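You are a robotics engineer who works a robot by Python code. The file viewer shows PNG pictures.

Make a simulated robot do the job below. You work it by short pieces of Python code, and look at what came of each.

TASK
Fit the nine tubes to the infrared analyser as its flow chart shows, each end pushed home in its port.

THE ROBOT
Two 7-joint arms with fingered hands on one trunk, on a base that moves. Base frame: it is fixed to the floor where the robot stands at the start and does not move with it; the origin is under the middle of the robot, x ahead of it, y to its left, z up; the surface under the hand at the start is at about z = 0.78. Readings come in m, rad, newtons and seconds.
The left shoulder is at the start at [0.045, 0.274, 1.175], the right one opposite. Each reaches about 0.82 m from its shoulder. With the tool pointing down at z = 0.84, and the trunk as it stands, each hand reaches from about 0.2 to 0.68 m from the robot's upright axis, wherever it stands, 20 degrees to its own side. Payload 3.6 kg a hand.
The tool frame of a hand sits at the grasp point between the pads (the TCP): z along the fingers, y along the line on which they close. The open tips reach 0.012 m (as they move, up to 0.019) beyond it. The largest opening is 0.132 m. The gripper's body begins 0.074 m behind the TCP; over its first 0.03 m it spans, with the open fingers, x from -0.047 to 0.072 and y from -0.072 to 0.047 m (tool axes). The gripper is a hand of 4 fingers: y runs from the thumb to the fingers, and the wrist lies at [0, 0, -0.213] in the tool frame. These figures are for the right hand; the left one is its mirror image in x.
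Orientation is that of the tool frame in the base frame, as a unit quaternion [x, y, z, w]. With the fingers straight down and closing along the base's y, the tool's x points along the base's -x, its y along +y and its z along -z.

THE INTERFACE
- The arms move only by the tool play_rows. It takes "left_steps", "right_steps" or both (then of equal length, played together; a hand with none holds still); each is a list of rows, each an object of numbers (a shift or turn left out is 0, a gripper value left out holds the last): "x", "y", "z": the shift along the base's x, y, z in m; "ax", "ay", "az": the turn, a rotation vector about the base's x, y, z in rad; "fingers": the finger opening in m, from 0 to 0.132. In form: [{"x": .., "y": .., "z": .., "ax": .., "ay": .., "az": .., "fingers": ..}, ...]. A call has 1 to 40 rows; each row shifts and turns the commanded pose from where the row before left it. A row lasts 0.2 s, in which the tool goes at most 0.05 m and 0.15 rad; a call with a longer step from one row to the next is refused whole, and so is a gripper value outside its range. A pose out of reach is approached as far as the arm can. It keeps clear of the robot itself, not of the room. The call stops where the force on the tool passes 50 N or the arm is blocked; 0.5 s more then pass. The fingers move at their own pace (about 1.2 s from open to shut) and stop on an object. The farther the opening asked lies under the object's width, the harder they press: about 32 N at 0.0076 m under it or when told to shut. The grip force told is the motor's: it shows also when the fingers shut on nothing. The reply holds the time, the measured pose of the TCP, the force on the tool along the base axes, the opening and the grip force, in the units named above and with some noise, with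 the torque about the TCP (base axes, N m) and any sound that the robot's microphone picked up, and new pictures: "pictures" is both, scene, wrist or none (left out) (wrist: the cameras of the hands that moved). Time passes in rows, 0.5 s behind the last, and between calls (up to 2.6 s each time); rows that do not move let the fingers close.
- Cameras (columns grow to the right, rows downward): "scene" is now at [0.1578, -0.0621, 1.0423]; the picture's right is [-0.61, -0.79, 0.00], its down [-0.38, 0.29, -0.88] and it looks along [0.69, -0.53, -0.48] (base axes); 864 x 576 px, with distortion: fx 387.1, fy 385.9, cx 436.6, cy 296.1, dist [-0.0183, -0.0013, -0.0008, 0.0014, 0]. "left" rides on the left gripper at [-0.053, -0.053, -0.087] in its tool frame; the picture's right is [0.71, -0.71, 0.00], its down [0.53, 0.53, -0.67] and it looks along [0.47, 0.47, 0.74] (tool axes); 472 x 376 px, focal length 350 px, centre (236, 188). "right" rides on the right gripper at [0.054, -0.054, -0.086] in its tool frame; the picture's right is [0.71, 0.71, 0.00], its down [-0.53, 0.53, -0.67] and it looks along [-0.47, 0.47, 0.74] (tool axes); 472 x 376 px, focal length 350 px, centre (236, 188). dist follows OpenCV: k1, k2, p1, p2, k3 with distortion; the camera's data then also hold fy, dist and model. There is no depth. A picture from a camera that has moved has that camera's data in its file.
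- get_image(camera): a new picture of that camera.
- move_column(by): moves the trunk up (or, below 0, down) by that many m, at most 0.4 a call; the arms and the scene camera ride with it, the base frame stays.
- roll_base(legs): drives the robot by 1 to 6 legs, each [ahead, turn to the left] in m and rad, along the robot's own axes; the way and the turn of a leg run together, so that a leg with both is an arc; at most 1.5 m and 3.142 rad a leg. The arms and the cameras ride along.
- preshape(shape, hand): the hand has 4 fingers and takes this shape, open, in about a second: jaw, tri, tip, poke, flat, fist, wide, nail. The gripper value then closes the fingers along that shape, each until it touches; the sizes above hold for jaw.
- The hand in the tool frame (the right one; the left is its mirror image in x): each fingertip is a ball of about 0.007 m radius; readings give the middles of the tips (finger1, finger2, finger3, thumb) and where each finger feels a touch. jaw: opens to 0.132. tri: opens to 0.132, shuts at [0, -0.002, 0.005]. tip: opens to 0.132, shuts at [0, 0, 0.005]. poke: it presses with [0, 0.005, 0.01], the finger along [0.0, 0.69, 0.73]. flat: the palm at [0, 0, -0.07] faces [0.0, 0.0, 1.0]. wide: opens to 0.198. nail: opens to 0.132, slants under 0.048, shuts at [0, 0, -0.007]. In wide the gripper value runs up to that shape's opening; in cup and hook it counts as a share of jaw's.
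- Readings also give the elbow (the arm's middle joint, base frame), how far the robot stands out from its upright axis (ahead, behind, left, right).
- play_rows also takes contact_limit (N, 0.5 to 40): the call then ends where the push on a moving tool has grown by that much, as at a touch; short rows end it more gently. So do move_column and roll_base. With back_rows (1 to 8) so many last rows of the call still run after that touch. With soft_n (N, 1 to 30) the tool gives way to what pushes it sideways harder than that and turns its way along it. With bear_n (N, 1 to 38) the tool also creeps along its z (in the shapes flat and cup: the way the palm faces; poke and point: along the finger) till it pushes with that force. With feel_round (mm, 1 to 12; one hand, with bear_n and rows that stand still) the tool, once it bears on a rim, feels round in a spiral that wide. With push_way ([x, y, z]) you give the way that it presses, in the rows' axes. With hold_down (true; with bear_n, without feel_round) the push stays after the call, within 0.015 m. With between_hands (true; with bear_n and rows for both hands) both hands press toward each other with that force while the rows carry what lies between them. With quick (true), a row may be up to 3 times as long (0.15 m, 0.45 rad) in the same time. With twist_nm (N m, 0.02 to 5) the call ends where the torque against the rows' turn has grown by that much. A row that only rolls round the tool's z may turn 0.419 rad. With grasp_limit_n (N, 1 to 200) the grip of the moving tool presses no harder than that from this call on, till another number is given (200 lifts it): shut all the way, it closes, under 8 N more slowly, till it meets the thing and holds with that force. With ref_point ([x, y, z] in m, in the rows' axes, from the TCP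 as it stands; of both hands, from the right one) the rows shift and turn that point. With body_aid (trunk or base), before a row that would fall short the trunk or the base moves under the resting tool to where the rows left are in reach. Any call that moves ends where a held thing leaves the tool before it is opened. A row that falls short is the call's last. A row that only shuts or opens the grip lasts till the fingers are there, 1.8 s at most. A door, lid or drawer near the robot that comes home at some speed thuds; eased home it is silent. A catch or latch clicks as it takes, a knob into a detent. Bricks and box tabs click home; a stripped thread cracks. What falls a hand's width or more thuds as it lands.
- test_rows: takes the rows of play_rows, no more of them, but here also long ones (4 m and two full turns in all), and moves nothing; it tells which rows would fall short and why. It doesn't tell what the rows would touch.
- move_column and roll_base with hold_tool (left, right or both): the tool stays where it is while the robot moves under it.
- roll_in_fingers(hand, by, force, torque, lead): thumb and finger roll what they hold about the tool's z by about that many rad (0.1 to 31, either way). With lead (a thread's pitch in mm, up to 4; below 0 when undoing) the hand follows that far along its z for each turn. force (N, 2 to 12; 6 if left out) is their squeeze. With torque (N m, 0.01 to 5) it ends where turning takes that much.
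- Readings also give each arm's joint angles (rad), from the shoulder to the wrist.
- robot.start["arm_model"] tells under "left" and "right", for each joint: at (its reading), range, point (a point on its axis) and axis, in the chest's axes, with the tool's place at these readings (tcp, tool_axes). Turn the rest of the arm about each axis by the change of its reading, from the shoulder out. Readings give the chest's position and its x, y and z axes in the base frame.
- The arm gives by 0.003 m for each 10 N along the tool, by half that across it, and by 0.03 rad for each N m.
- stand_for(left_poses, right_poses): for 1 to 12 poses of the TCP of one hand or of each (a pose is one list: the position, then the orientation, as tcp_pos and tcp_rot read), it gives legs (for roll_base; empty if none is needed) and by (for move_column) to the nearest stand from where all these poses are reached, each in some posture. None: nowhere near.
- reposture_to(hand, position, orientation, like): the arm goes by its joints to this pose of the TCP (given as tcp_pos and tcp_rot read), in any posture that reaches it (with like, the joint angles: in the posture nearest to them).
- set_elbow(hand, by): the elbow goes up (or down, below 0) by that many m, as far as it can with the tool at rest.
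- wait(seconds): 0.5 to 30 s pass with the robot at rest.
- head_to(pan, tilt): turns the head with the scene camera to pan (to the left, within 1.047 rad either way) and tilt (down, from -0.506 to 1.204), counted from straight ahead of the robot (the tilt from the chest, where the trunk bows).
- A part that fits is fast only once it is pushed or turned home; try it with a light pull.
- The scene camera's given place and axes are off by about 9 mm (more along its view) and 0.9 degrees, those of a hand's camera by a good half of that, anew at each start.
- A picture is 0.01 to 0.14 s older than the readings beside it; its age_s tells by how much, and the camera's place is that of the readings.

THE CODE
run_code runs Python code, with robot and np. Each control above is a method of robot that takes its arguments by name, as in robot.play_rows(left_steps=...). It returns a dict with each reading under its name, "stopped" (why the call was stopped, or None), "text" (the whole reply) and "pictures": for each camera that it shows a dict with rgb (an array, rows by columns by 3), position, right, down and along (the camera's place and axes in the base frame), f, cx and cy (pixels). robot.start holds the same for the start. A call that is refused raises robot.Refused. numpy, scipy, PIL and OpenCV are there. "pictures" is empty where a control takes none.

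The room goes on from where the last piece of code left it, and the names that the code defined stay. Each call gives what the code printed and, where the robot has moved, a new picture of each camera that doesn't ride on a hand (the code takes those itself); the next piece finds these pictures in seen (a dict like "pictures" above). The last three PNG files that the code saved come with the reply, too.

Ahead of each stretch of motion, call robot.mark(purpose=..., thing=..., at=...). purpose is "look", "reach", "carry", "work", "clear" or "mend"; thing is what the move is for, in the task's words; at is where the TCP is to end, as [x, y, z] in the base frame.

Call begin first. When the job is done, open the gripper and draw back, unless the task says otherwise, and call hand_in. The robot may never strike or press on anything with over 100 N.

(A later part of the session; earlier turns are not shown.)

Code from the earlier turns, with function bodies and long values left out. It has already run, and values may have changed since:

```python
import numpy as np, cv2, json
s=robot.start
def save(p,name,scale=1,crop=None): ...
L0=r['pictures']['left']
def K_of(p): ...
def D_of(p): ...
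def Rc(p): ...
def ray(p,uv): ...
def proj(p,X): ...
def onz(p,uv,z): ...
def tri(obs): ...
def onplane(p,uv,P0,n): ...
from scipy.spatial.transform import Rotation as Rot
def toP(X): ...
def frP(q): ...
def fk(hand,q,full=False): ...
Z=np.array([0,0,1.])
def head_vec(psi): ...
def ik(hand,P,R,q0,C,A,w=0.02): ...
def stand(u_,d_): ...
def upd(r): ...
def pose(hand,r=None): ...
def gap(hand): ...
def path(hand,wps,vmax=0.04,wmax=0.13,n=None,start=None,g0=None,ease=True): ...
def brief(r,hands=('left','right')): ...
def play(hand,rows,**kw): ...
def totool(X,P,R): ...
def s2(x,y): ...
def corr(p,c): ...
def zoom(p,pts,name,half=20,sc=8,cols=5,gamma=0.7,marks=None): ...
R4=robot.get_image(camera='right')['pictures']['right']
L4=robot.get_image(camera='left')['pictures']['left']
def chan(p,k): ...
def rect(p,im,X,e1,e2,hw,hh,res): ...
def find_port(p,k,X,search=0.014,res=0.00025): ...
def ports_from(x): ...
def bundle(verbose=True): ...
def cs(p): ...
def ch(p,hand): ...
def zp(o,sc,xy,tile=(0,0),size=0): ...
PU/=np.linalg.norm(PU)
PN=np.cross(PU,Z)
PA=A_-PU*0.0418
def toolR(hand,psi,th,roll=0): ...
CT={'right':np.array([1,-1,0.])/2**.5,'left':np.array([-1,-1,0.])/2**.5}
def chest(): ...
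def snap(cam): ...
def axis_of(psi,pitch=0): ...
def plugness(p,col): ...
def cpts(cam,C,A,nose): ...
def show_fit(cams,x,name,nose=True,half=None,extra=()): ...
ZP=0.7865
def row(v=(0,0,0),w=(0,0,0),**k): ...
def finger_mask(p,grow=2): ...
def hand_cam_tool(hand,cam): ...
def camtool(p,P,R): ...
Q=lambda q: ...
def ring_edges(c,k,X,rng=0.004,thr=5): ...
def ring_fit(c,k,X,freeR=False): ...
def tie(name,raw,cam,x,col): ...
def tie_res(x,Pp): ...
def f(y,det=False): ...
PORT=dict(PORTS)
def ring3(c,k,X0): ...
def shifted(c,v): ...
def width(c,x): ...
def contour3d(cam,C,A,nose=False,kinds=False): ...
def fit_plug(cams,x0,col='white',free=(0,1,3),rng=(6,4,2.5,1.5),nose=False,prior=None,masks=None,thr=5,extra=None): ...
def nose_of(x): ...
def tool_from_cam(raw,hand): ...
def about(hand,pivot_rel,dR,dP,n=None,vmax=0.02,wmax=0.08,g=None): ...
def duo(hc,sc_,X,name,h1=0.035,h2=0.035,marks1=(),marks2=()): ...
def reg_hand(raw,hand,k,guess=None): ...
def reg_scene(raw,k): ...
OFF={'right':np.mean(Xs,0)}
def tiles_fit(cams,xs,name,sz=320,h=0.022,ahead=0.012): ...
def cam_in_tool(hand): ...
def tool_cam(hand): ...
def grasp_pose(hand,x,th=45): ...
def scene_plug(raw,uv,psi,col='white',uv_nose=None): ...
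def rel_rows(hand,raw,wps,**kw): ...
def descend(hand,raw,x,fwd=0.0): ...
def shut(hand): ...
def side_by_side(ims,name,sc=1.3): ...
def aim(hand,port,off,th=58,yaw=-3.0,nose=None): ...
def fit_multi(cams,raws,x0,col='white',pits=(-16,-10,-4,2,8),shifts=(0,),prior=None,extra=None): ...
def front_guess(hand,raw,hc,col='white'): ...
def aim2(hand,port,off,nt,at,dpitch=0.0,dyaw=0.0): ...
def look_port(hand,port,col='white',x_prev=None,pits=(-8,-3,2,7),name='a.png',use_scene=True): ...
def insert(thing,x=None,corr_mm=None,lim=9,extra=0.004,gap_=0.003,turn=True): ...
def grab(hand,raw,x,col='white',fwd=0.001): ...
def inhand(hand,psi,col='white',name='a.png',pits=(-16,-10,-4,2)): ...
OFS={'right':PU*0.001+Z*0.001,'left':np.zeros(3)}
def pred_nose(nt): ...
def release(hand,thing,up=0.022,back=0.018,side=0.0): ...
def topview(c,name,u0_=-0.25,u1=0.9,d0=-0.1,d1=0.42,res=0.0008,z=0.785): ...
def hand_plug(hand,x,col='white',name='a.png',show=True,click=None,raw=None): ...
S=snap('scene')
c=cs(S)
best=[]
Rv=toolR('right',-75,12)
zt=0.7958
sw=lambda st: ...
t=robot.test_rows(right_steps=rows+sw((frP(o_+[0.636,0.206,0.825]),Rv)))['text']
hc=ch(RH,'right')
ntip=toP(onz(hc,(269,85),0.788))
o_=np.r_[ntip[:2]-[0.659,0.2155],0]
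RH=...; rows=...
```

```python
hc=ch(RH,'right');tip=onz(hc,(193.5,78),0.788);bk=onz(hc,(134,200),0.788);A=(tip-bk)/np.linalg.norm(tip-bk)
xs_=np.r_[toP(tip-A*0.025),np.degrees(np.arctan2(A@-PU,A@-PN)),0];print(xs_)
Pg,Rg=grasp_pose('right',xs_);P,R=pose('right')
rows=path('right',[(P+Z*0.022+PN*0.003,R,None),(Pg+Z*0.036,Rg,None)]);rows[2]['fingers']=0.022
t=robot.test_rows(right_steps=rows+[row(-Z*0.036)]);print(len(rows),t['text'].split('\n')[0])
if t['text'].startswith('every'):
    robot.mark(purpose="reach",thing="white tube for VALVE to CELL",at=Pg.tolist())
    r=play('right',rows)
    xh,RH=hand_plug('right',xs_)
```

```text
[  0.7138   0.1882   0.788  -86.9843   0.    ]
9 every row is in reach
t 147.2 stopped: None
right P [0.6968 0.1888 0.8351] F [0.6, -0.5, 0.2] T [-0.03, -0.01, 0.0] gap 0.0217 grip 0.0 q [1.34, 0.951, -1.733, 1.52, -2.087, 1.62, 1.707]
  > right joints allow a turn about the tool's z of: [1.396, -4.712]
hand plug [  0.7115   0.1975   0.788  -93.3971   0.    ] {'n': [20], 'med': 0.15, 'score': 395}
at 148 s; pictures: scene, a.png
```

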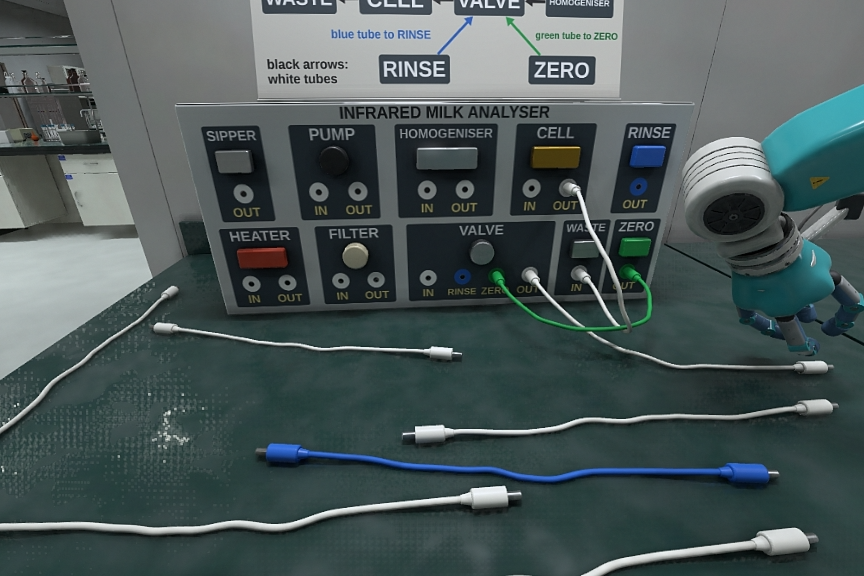

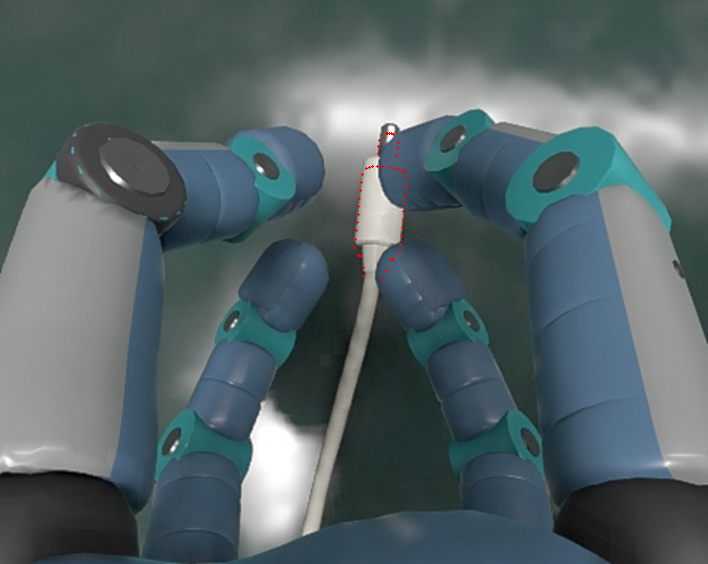

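```python
hc=ch(RH,'right');rear=onz(hc,(378.5/1.5-.2,243/1.5),0.788);tip=onz(hc,(390/1.5-.2,125/1.5),0.788);A=(tip-rear);print(np.linalg.norm(A));A/=np.linalg.norm(A)
xh=np.r_[toP(rear+A*0.0128),np.degrees(np.arctan2(A@-PU,A@-PN)),0];print(xh)
xs_=scene_plug(snap('scene'),(813,368),-93);OFS['right']=frP(xh[:3])-frP(xs_[:3]);print(toP(PA+OFS['right']))
r=grab('right',RH,xh,'white',fwd=0.0015)
if r:
    robot.mark(purpose="carry",thing="white tube to CELL IN",at=(PORT['CELL_IN']+PN*0.035+Z*0.01).tolist())
    P,R=pose('right')
    rows=path('right',[(P+Z*0.02-PU*0.006,R,None),(frP([0.60,0.20,0.89]),toolR('right',-88,47),None),(frP([0.50,0.19,0.94]),toolR('right',-78,47),None)],vmax=0.03)
    t=robot.test_rows(right_steps=rows)['text'];print(t.split('\n')[0])
    if t.startswith('every'):
        r=play('right',rows);print(r['right_fingertips'])
        Ra,nt,at=inhand('right',-78,'white',pits=(-14,-8,-2))
```

```text
0.03706404234989886
[  0.7152   0.198    0.788  -92.6195   0.    ]
scene plug [  0.7183   0.1995   0.7865 -97.6955   0.    ] {'n': [26], 'med': 0.32, 'score': 368}
[-0.0031 -0.0015  0.0015]
t 154.2 stopped: stopped in row 6 (right hand): the force on the tool changed by as much as was asked; the commanded pose now lies on the row's line, as far along as the tool got
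right P [0.6994 0.1956 0.8075] F [0.0, 0.1, 1.0] T [-0.01, 0.02, -0.03] gap 0.0213 grip 0.1 q [1.286, 0.901, -1.724, 1.431, -2.07, 1.618, 1.763]
  > right_touch: [-, [0.0004, 0.0223, 0.0104], -, -]
  > right joints allow a turn about the tool's z of: [1.745, -4.887]
  > stopped in row 6 (right hand): the force on the tool changed by as much as was asked; the commanded pose now lies on the row's line, as far along as the tool got
at touch [234.1 120.6] -74.7 {'n': [5], 'med': 0.18, 'score': 15} 0.9206
OFF TARGET [-0.0001  0.0016]
at 155 s; pictures: scene, b.png
```

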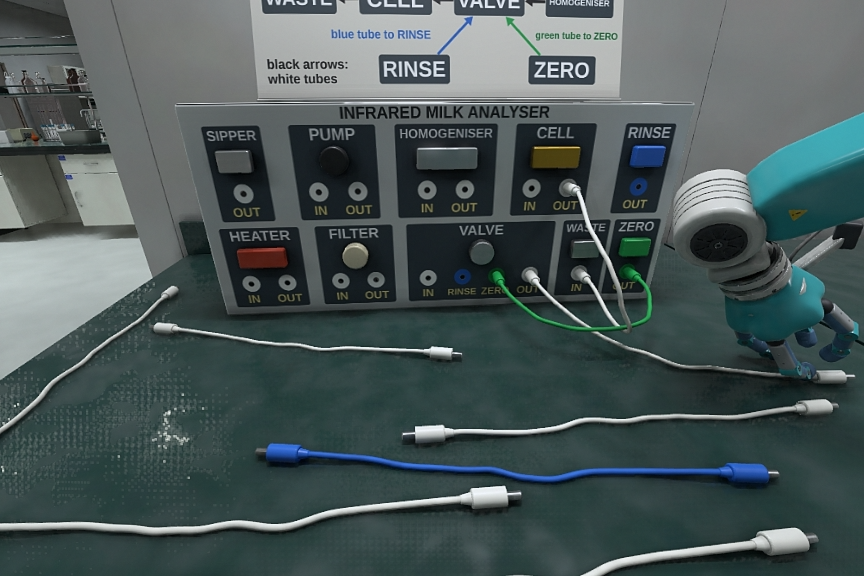

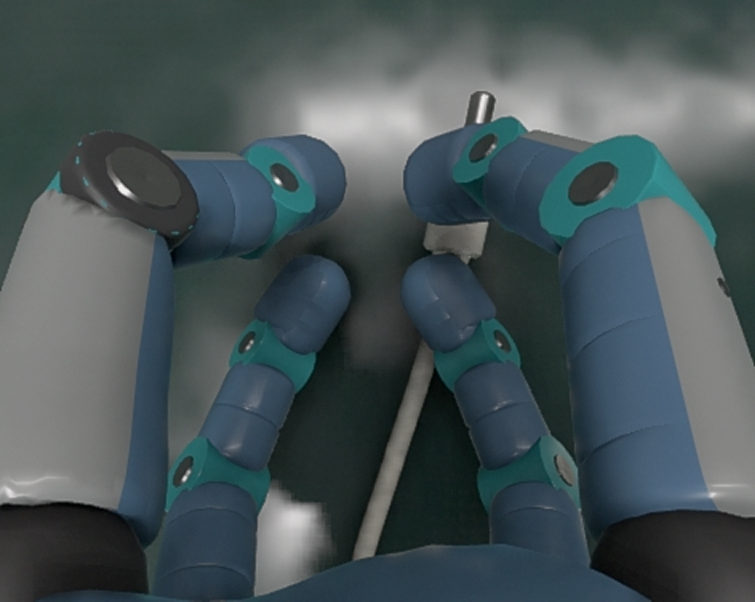

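```python
RH=snap('right');hc=ch(RH,'right');side_by_side([RH],'b.png',1.0)
rear=onz(hc,(455/1.6-.2,251/1.6),0.7875);tip=onz(hc,(483/1.6-.2,93/1.6),0.7875);A=(tip-rear);print(np.linalg.norm(A));A/=np.linalg.norm(A)
xh=np.r_[toP(rear+A*0.0128-np.cross(Z,A)*0.0018),np.degrees(np.arctan2(A@-PU,A@-PN))-0.5,0];print(xh)
Pg,Rg=grasp_pose('right',xh);Pg=Pg+A*0.001;P0,R0_=tool_from_cam(RH,'right');Pg[2]=P0[2]-(hc['position'][2]-0.9132)
robot.mark(purpose="mend",thing="white tube for VALVE to CELL",at=Pg.tolist())
w=Rot.from_matrix(Rg@R0_.T).as_rotvec();dv=(Pg-P0)*[1,1,0];dz=Pg[2]-P0[2]
rows=[row(Z*0.006),row(dv*0.5+Z*0.001,w*0.5),row(dv*0.5,w*0.5),row(Z*(dz-0.007)*0.6),row(Z*(dz-0.007)*0.4)]
r=play('right',rows,pictures='wrist');Ra=r['pictures']['right'];side_by_side([Ra],'a.png',1.6);print(ch(Ra,'right')['position'][2])
```

```text
0.03928007382403938
[   0.7153    0.2202    0.7875 -103.2246    0.    ]
t 156.2 stopped: None
right P [0.6979 0.2179 0.8004] F [-0.4, 0.1, 1.0] T [0.02, -0.01, -0.02] gap 0.0213 grip 0.1 q [1.253, 0.883, -1.686, 1.375, -1.981, 1.681, 1.869]
  > right_touch: [-, [-0.0043, 0.0218, 0.0108], [-0.0227, 0.0044, 0.0088], -]
  > right joints allow a turn about the tool's z of: [1.222, -4.887]
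0.9132332460432193
at 156 s; pictures: scene, b.png, a.png
```

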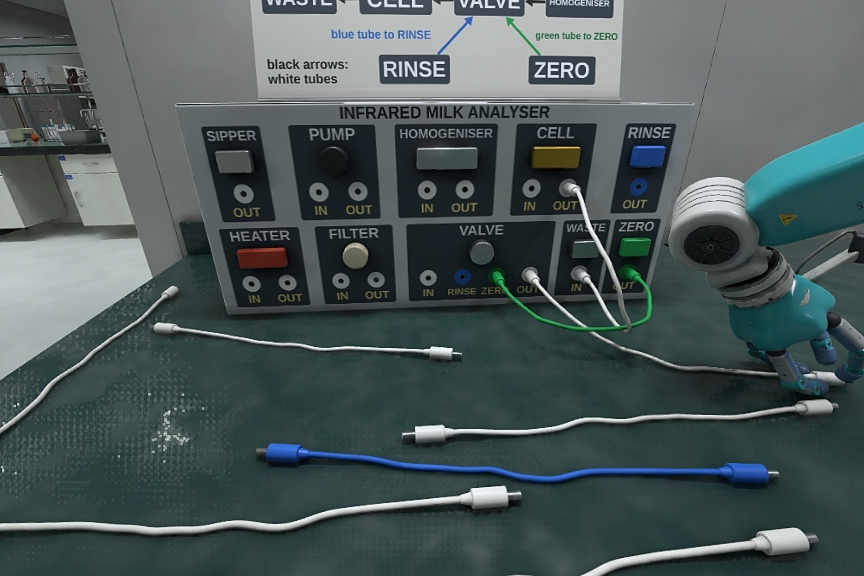

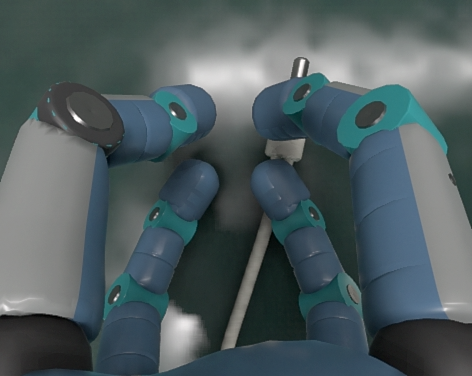

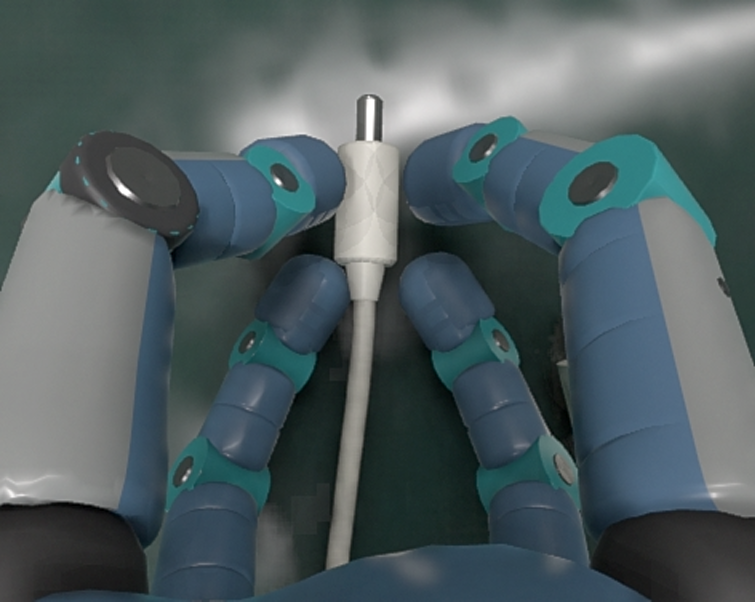

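```python
A=head_vec(-103.5);l=np.cross(Z,A)
r=play('right',[row(-A*0.002+l*0.0015),row(fingers=0.0),row(),row(),row()],bear_n=5,push_way=[0,0,-1],grasp_limit_n=30,pictures='wrist');print(r['right_fingertips'])
side_by_side([r['pictures']['right']],'b.png',1.0)
OFS['right']=PU*0.000+PN*0.002+Z*0.0015
robot.mark(purpose="carry",thing="white tube to CELL IN",at=(PORT['CELL_IN']+PN*0.035+Z*0.01).tolist())
P,R=pose('right')
rows=path('right',[(P+Z*0.02-PU*0.006,R,None),(frP([0.60,0.21,0.89]),toolR('right',-92,47),None),(frP([0.49,0.19,0.94]),toolR('right',-80,47),None)],vmax=0.03)
t=robot.test_rows(right_steps=rows)['text'];print(t.split('\n')[0])
if t.startswith('every'):
    r=play('right',rows);print(r['right_fingertips'])
    Ra,nt,at=inhand('right',-80,'white',pits=(-14,-8,-2))
```

```text
t 158.7 stopped: None
right P [0.6976 0.2151 0.7988] F [-0.6, 0.2, 7.0] T [-0.06, 0.03, -0.03] gap 0.0033 grip 5.1 q [1.251, 0.869, -1.686, 1.358, -1.983, 1.681, 1.866]
  > right_touch: [-, [-0.0034, 0.0082, 0.006], [-0.0081, 0.0033, 0.0061], [0.0006, -0.0026, 0.0069]]
  > right joints allow a turn about the tool's z of: [1.222, -4.887]
[[0.0076, 0.0002, 0.0061], [0.0003, 0.0107, 0.0041], [-0.0122, 0.0004, 0.0048], [0.0011, -0.0062, 0.0057]]
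every row is in reach
t 161.4 stopped: None
right P [0.4888 0.1916 0.9368] F [0.5, -0.7, -0.6] T [-0.02, 0.0, 0.05] gap 0.0029 grip 20.3 q [1.751, 0.555, -1.864, 1.553, -1.691, 1.77, 1.892]
  > right_touch: [-, [-0.0037, 0.0082, 0.0097], [-0.0079, 0.004, 0.0091], -]
  > right joints allow a turn about the tool's z of: [1.047, -4.887]
[[0.0064, 0.0004, 0.0053], [-0.0001, 0.0098, 0.0038], [-0.0104, -0.0004, 0.0039], [-0.0002, -0.0029, 0.0041]]
1098 [  0.5065   0.1883   0.9241 -81.2164  -1.1139] [29, 28] 0.16 0
1008 [  0.5065   0.1883   0.9241 -81.2817  -1.2607] [29, 28] 0.16 0
830 [  0.5066   0.1882   0.9242 -81.4586  -6.4647] [29, 22] 0.22 0
nose [ 0.0153 -0.0128  0.0374] axis [ 0.4891 -0.4559  0.7436] pinch height -0.01 rel pitch -3.1
at 161 s; pictures: scene, b.png, a.png
```

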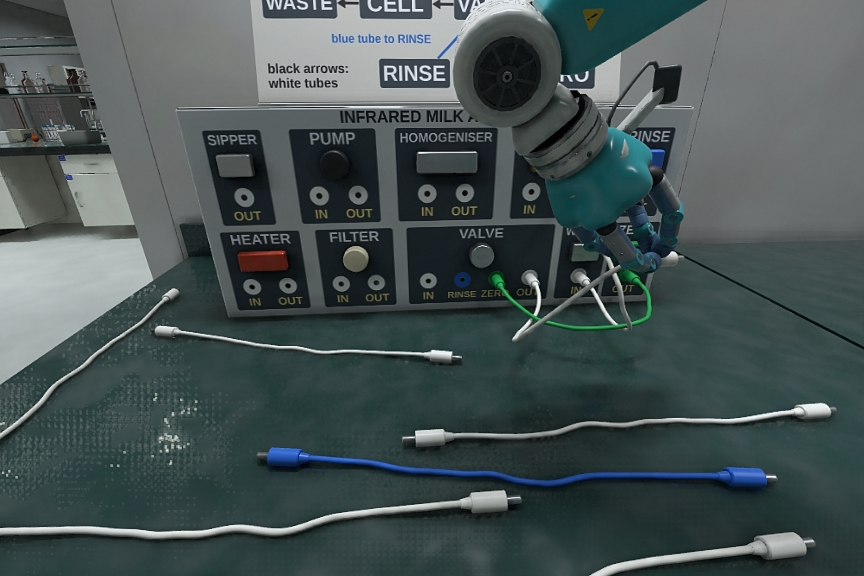

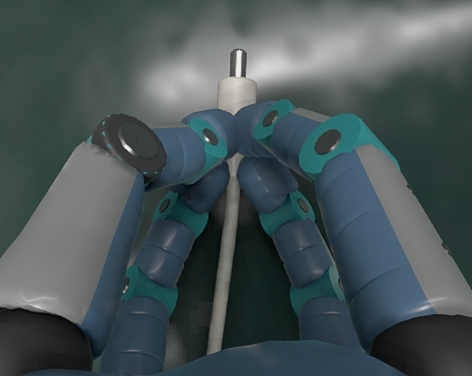

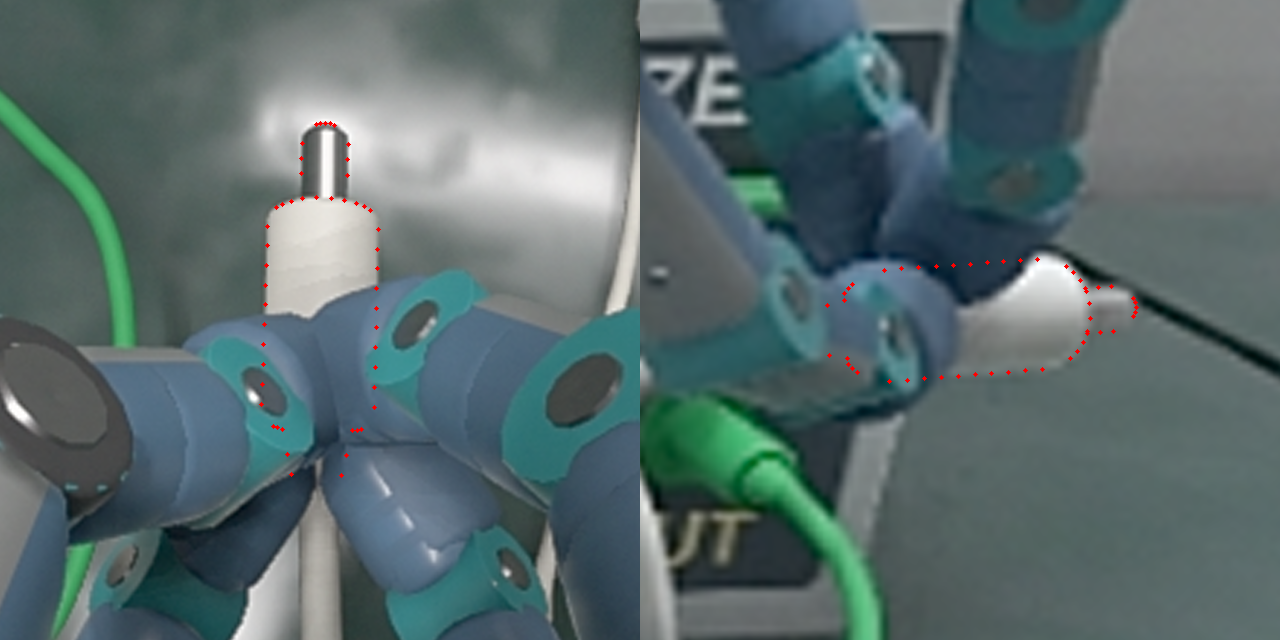

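```python
def to_port(hand,port,Ra,nt,at,via,col='white',dpitch=2.0,vmax=0.028):
    Pi,Ri,y=aim2(hand,port,0.010,nt,at,dpitch=dpitch);print(y,toP(Pi))
    rows=rel_rows(hand,Ra,[(frP(p),toolR(hand,ps,th),None) for p,ps,th in via]+[(Pi+PN*0.018+Z*0.003,Ri,None),(Pi,Ri,None)],vmax=vmax)
    t=robot.test_rows(**{hand+'_steps':rows})['text'];print(len(rows),t.split('\n')[0])
    if t.startswith('every'):
        r=play(hand,rows);print(r[hand+'_fingertips'])
        look_port(hand,port,col);print('predicted',pred_nose(nt))
    else: print(t)
to_port('right','CELL_IN',Ra,nt,at,[([0.445,0.135,0.962],-30,49)])
```

```text
[ 1.3454 50.0609] [0.4351 0.0512 0.9635]
14 every row is in reach
t 164.6 stopped: None
right P [0.4347 0.0498 0.9633] F [0.2, -0.3, 0.6] T [0.01, 0.01, 0.03] gap 0.0029 grip 21.4 q [1.808, 0.817, -1.997, 1.7, -2.402, 0.805, 1.014]
  > right_touch: [-, [-0.0046, 0.0073, 0.0091], [-0.0078, 0.004, 0.0098], -]
  > right joints allow a turn about the tool's z of: [2.967, -4.538]
[[0.0064, 0.0004, 0.0053], [-0.0001, 0.0098, 0.0038], [-0.009, 0.0005, 0.0034], [-0.0005, -0.0017, 0.0033]]
ring [ 1.9218 -0.3096 -0.7401] (55, 0.06) scene [-0.0024  0.      0.1034]
611 [ 4.3 -2.2] [28, 18] 0.24 nose-port mm [-1.4  9.1 -2.6]
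597 [0.1 5.7] [25, 14] 0.22 nose-port mm [ 0.7 14.1 11. ]
594 [ 4.9 -2.1] [28, 17] 0.26 nose-port mm [-1.4  9.1 -2.7]
522 [-2.2 -2.1] [28, 18] 0.19 nose-port mm [ 0.8  9.  -2.6]
predicted [-0.7  9.2 -1.3]
at 165 s; pictures: scene, a.png
```

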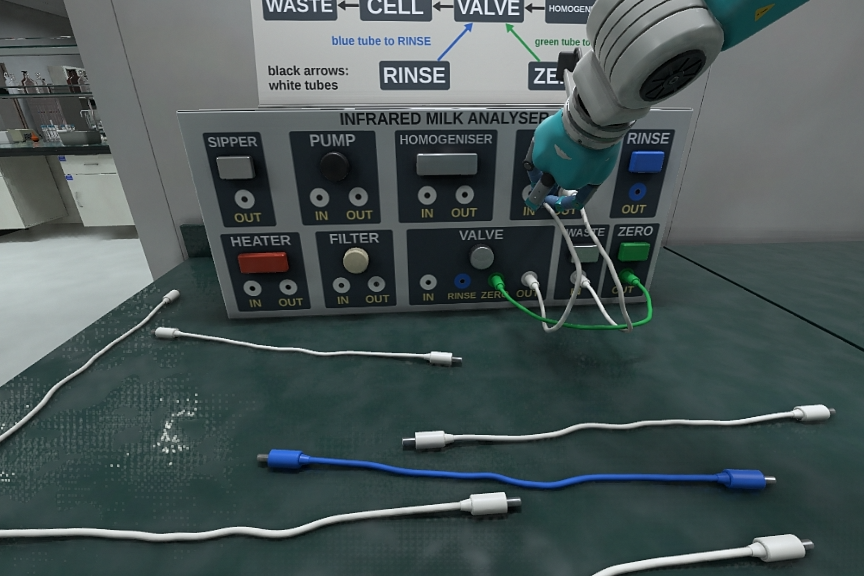

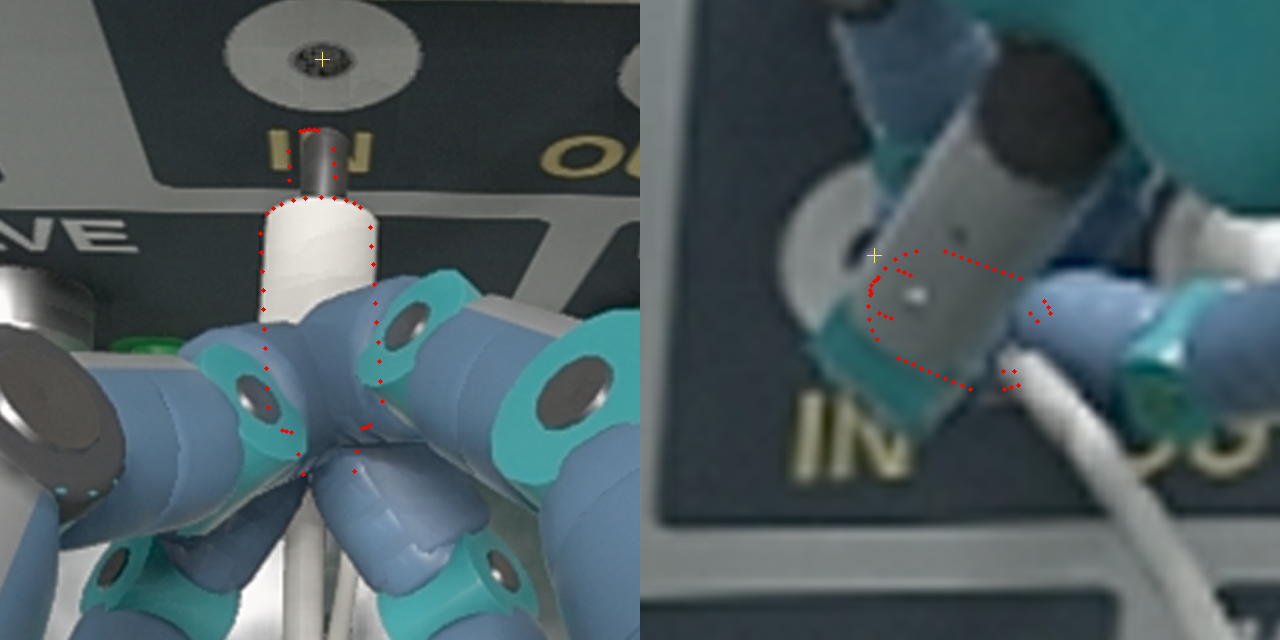

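```python
def look_port(hand,port,col='white',name='a.png',nt_=None,at_=None,fresh=True,ring_guess=None):
    nt_=nt if nt_ is None else nt_;at_=at if at_ is None else at_
    raw,S=(snap(hand),snap('scene')) if fresh else (LP['raw'],LP['S'])
    h0,off,inf=reg_hand(raw,hand,port,ring_guess);c,d=reg_scene(S,port)
    print('ring',None if off is None else (toP(PA+off)*1e3).round(1),inf)
    if off is None or inf[0]<20 or np.linalg.norm(off-OFF[hand])>0.012: off=OFF[hand].copy();print('RING NOT USED')
    hc=ch(raw,hand);v=PORT[port]+off-hc['position'];v/=np.linalg.norm(v)
    off=off+v*0.4*((OFF[hand]-off)@v)*(abs((OFF[hand]-off)@v)<0.004)
    h=shifted(hc,-off);Pt,Rt=tool_from_cam(raw,hand);Pt=Pt-off
    up=Rt@((CT[hand]-np.array([0,0,1.]))/2**.5);pin=Pt+Rt@(nt_-at_*0.045);lat=np.cross(up,Rt@at_)
    def extra(x):
        e=frP(nose_of(x))-axis_of(x[3],x[4])*0.045-pin;return np.array([e@up/0.0003,e@lat/0.0015])
    A0=Rt@at_;ps0=np.degrees(np.arctan2(A0@-PU,A0@-PN));pt0=np.degrees(np.arcsin(A0[2]))
    m=[finger_mask(raw,3)] if col!='blue' else [blue_mask(raw)];out=[]
    try: F,uv=front_guess(hand,raw,h,col);dF=F-pin;psF=np.degrees(np.arctan2(dF@-PU,dF@-PN))
    except Exception as e: psF=ps0
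    for ps in{round(ps0),round(psF),round(psF)+3,round(psF)-3}:
      for dp in(2,-3,-9):
        for sh in(0,0.003):
            xi=np.r_[toP(pin+axis_of(ps,pt0+dp)*(0.02+sh)),ps,pt0+dp]
            x_,i=fit_plug([h],xi,col=col,free=(0,1,2,3,4),nose=True,masks=m,rng=(5,2.5,1.5),prior=np.array([.02,.02,.02,10,2]),extra=extra)
            out.append((i['score'],x_,i))
    out.sort(key=lambda t:-t[0]);shown=[]
    for sc_,x_,i in out:
        e=(nose_of(x_)-toP(PORT[port]))*1e3
        if all(np.abs(e-q).max()>0.5 for q in shown) and len(shown)<3: print(sc_,x_[3:].round(1),i['n'],i['med'],'nose-port mm',e.round(1));shown.append(e)
    x_=out[0][1];show_fit([h,c],x_,name,extra=[PORT[port]])
    globals()['LP']=dict(raw=raw,S=S,h=h,c=c,off=off,out=out,x=x_,port=port,hand=hand)
    return x_
x_=look_port('right','CELL_IN',fresh=False)
```

```text
ring [ 1.9 -0.3 -0.7] (55, 0.06)
550 [-2.1 -0.7] [30] 0.11 nose-port mm [ 0.8  8.4 -3.3]
469 [-1.3  9.4] [28] 0.35 nose-port mm [ 0.7 10.3  4.6]
447 [ 4.3 -1.8] [28] 0.19 nose-port mm [-1.5  8.3 -4.1]
at 165 s; pictures: a.png
```

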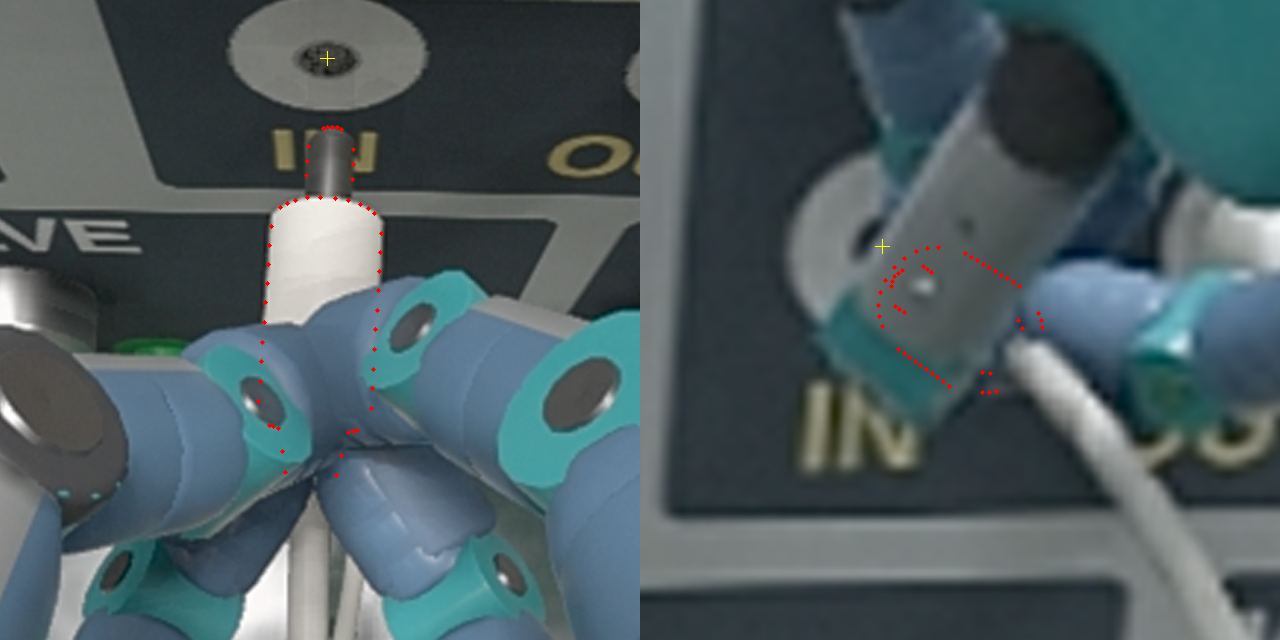

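```python
r=insert("white tube into CELL IN",np.r_[LP['x'][:4],-1.0],corr_mm=[0.7,8.6,-2.4])
```

```text
t 166.5 stopped: stopped in row 7 (right hand): the force on the tool changed by as much as was asked; the commanded pose now lies on the row's line, as far along as the tool got
right P [0.4331 0.0424 0.9656] F [-4.0, 1.0, -0.8] T [0.01, 0.08, 0.03] gap 0.0031 grip 29.9 q [1.794, 0.819, -1.99, 1.672, -2.423, 0.764, 0.984]
  > right_touch: [-, [-0.0042, 0.0091, 0.0102], [-0.0079, 0.0036, 0.0099], -]
  > right joints allow a turn about the tool's z of: [3.142, -4.538]
  > stopped in row 7 (right hand): the force on the tool changed by as much as was asked; the commanded pose now lies on the row's line, as far along as the tool got
[[0.0064, 0.0004, 0.0053], [-0.0001, 0.0098, 0.0038], [-0.009, 0.0005, 0.0034], [-0.0006, -0.0021, 0.0031]]
nose moved to (if fixed in hand) mm [-1.2 -1.2 -0.6]
at 167 s; pictures: scene, a.png
```

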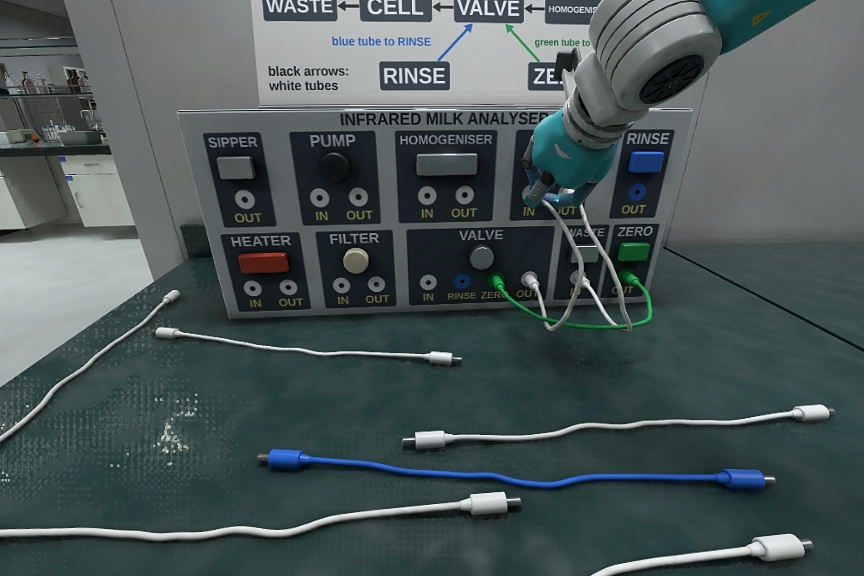

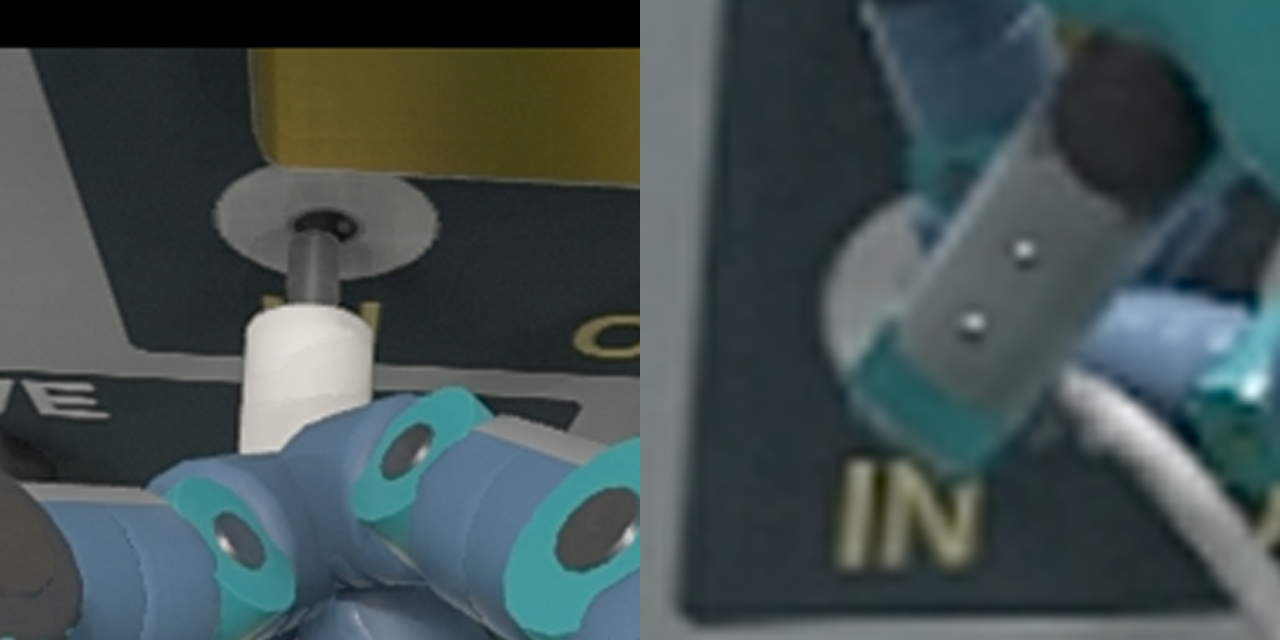

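```python
def touch_fit(hand,port,col='white',name='b.png'):
    raw=snap(hand);hc=ch(raw,hand);off=LP['off']
    X,inf=ring3(hc,port,PORT[port]+off)
    if X is not None and inf[0]>=20:
        d=ray(hc,proj(hc,X));t=(PORT[port]+off-hc['position'])@d;t2=(X-hc['position'])@d;off=hc['position']+d*(0.6*t+0.4*t2)-PORT[port]
    h=shifted(hc,-off);out=[];m=[finger_mask(raw,3)] if col!='blue' else [blue_mask(raw)]
    F,uv=front_guess(hand,raw,h,col);uF=toP(F)[0]
    for dz in(-0.003,-0.001,0.001,0.003):
      for pit in(-4,0,4):
        xi=np.r_[toP(frP([uF,toP(PORT[port])[1],PORT[port][2]+dz])-axis_of(0,pit)*0.025),0,pit]
        x_,i=fit_plug([h],xi,col=col,free=(0,1,2,3,4),nose=True,masks=m,rng=(5,2.5,1.5),prior=np.array([.02,.02,.02,10,3]),extra=lambda x:np.array([(nose_of(x)[1]-toP(PORT[port])[1]-0.0002)/0.0001]))
        out.append((i['score'],x_,i))
    out.sort(key=lambda t:-t[0])
    for sc_,x_,i in out[:3]: print(sc_,x_[3:].round(1),i['n'],i['med'],'nose-port mm',((nose_of(x_)-toP(PORT[port]))*1e3).round(1),inf)
    LP.update(raw=raw,h=h,off=off,x=out[0][1]);tiles_fit([h],[out[0][1]],name,sz=420,h=0.016,ahead=0.018)
    return (nose_of(out[0][1])-toP(PORT[port]))*1e3
def retry(thing,e,lim=9):
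    hand,port=LP['hand'],LP['port'];dv=-(PU*e[0]+Z*e[2])*1e-3
    robot.mark(purpose="mend",thing=thing,at=(pose(hand)[0]+dv-PN*0.012).tolist())
    Pt,Rt=tool_from_cam(LP['raw'],hand)
    r=play(hand,[row(PN*0.002+dv*0.4),row(dv*0.6)]+[row(-PN*0.0015)]*3+[row(-PN*0.0027)]*5,contact_limit=lim)
    raw=snap(hand);S=snap('scene');print('tool moved mm',(toP(PA+tool_from_cam(raw,hand)[0]-Pt)*1e3).round(1))
    duo(shifted(ch(raw,hand),-LP['off']),cs(S),PORT[port]+PN*0.01,'a.png');return r
e=touch_fit('right','CELL_IN')
if abs(e[0]+1.2)<0.8 and abs(e[2]+1.4)<1.0: r=retry("white tube into CELL IN",e)
```

```text
512 [0.2 9. ] [31] 0.29 nose-port mm [-1.1  0.2  2.2] (46, 0.05)
512 [0.2 9. ] [31] 0.3 nose-port mm [-1.1  0.2  2.1] (46, 0.05)
512 [0.2 9. ] [31] 0.3 nose-port mm [-1.1  0.2  2.1] (46, 0.05)
at 167 s; pictures: b.png
```

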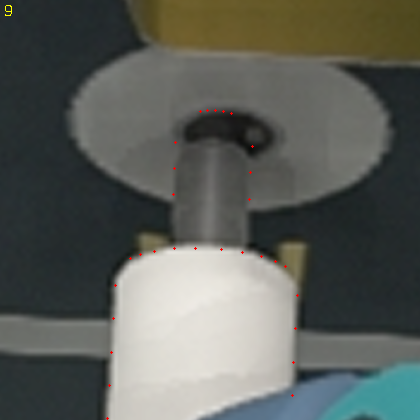

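```python
r=retry("white tube into CELL IN",np.array([-1.3,0,-2.6]))
```

```text
t 169.4 stopped: stopped in row 10 (right hand): the force on the tool changed by as much as was asked; the commanded pose now lies on the row's line, as far along as the tool got
right P [0.4353 0.0317 0.9677] F [-1.0, 3.1, -0.4] T [-0.04, -0.03, -0.04] gap 0.0024 grip 30.1 q [1.787, 0.81, -1.983, 1.621, -2.395, 0.735, 0.941]
  > right_touch: [-, [-0.0026, 0.0086, 0.0101], [-0.0083, 0.0037, 0.0097], -]
  > right joints allow a turn about the tool's z of: [3.142, -4.538]
  > heard: snap
  > stopped in row 10 (right hand): the force on the tool changed by as much as was asked; the commanded pose now lies on the row's line, as far along as the tool got
tool moved mm [  1.1 -10.7   2.6]
at 169 s; pictures: scene, a.png
```

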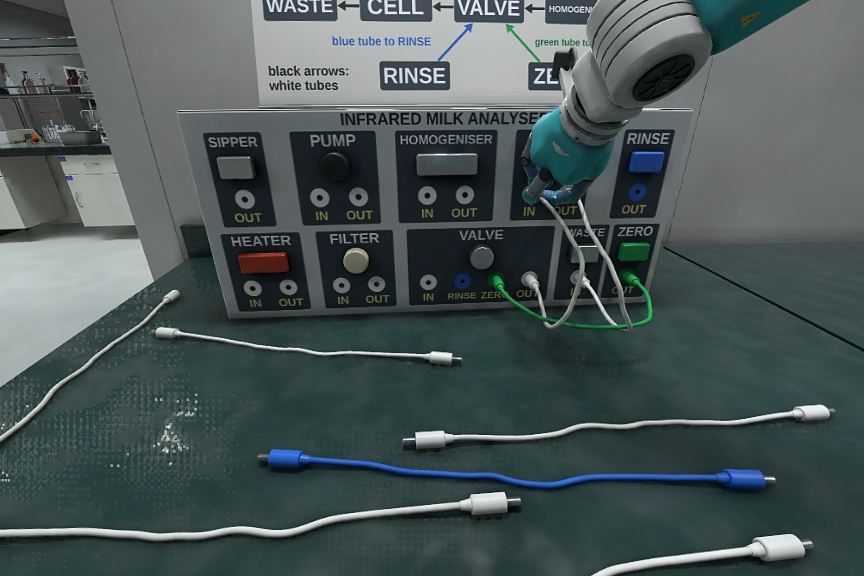

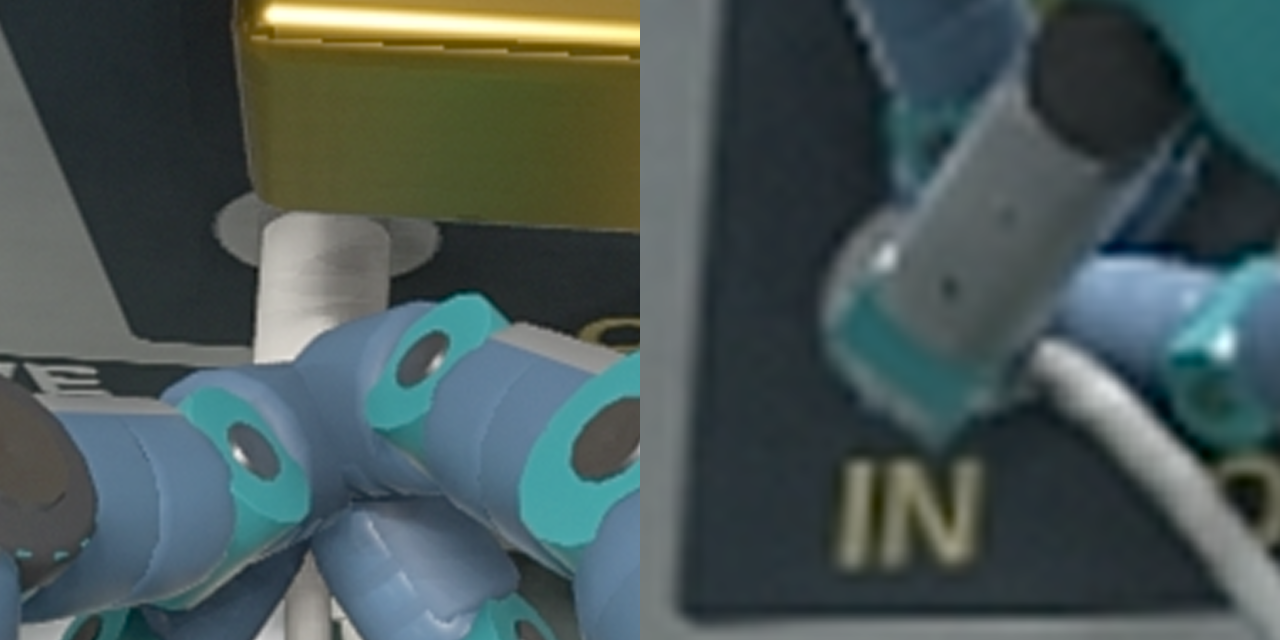

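```python
def release(hand,thing,up=0.022,back=0.018,side=0.0,more=None):
    P,R=pose(hand);T=P+PN*back+Z*up+PU*side
    robot.mark(purpose="clear",thing=thing,at=(T if not more else more[-1][0]).tolist())
    dv=T-P-PN*0.006
    rows=[row(PN*0.002,fingers=0.022),row(PN*0.004)]
    rows+=path(hand,[(T,R,None)]+more,start=(P+PN*0.006,R)) if more else [row(dv*0.25),row(dv*0.4),row(dv*0.35)]
    return play(hand,rows)
r=release('right',"white tube in CELL IN",up=0.012,back=0.03,more=[(frP([0.50,0.19,0.99]),toolR('right',25,47),None)])
# left mount as given
Ls=snap('left');Pl_,Rl_=pose('left');print(camtool(Ls,Pl_,Rl_),camtool(L0,np.array(s['left_tcp_pos']),Q(s['left_tcp_rot'])),camtool(L4,np.array([0.4623,-0.0366,1.1222]),Q([0.194,0.981,0,-0.001])))
zoom(Ls,[(93,144),(152,110),(392,139),(311,125),(151,242),(129,306),(323,241),(347,306)],'a.png',half=25,sc=6,cols=4)
zoom(R4,[(403,97),(328,71),(50,92),(151,91),(328,227),(365,305),(139,227),(102,305)],'b.png',half=25,sc=6,cols=4)
```

```text
t 171.6 stopped: None
right P [0.5007 0.1903 0.9917] F [0.0, 0.8, -0.2] T [0.01, -0.02, 0.0] gap 0.0208 grip 0.2 q [1.892, 1.396, -2.089, 2.246, -2.491, 0.538, 0.614]
  > right joints allow a turn about the tool's z of: [2.793, -4.014]
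(array([-0.0528, -0.0539, -0.0892]), array([-0.6939,  0.2862, -0.7492])) (array([-0.0515, -0.0523, -0.0876]), array([-0.6942,  0.2876, -0.7498])) (array([-0.0531, -0.0532, -0.0888]), array([-0.6941,  0.2859, -0.7481]))
at 172 s; pictures: scene, a.png, b.png
```

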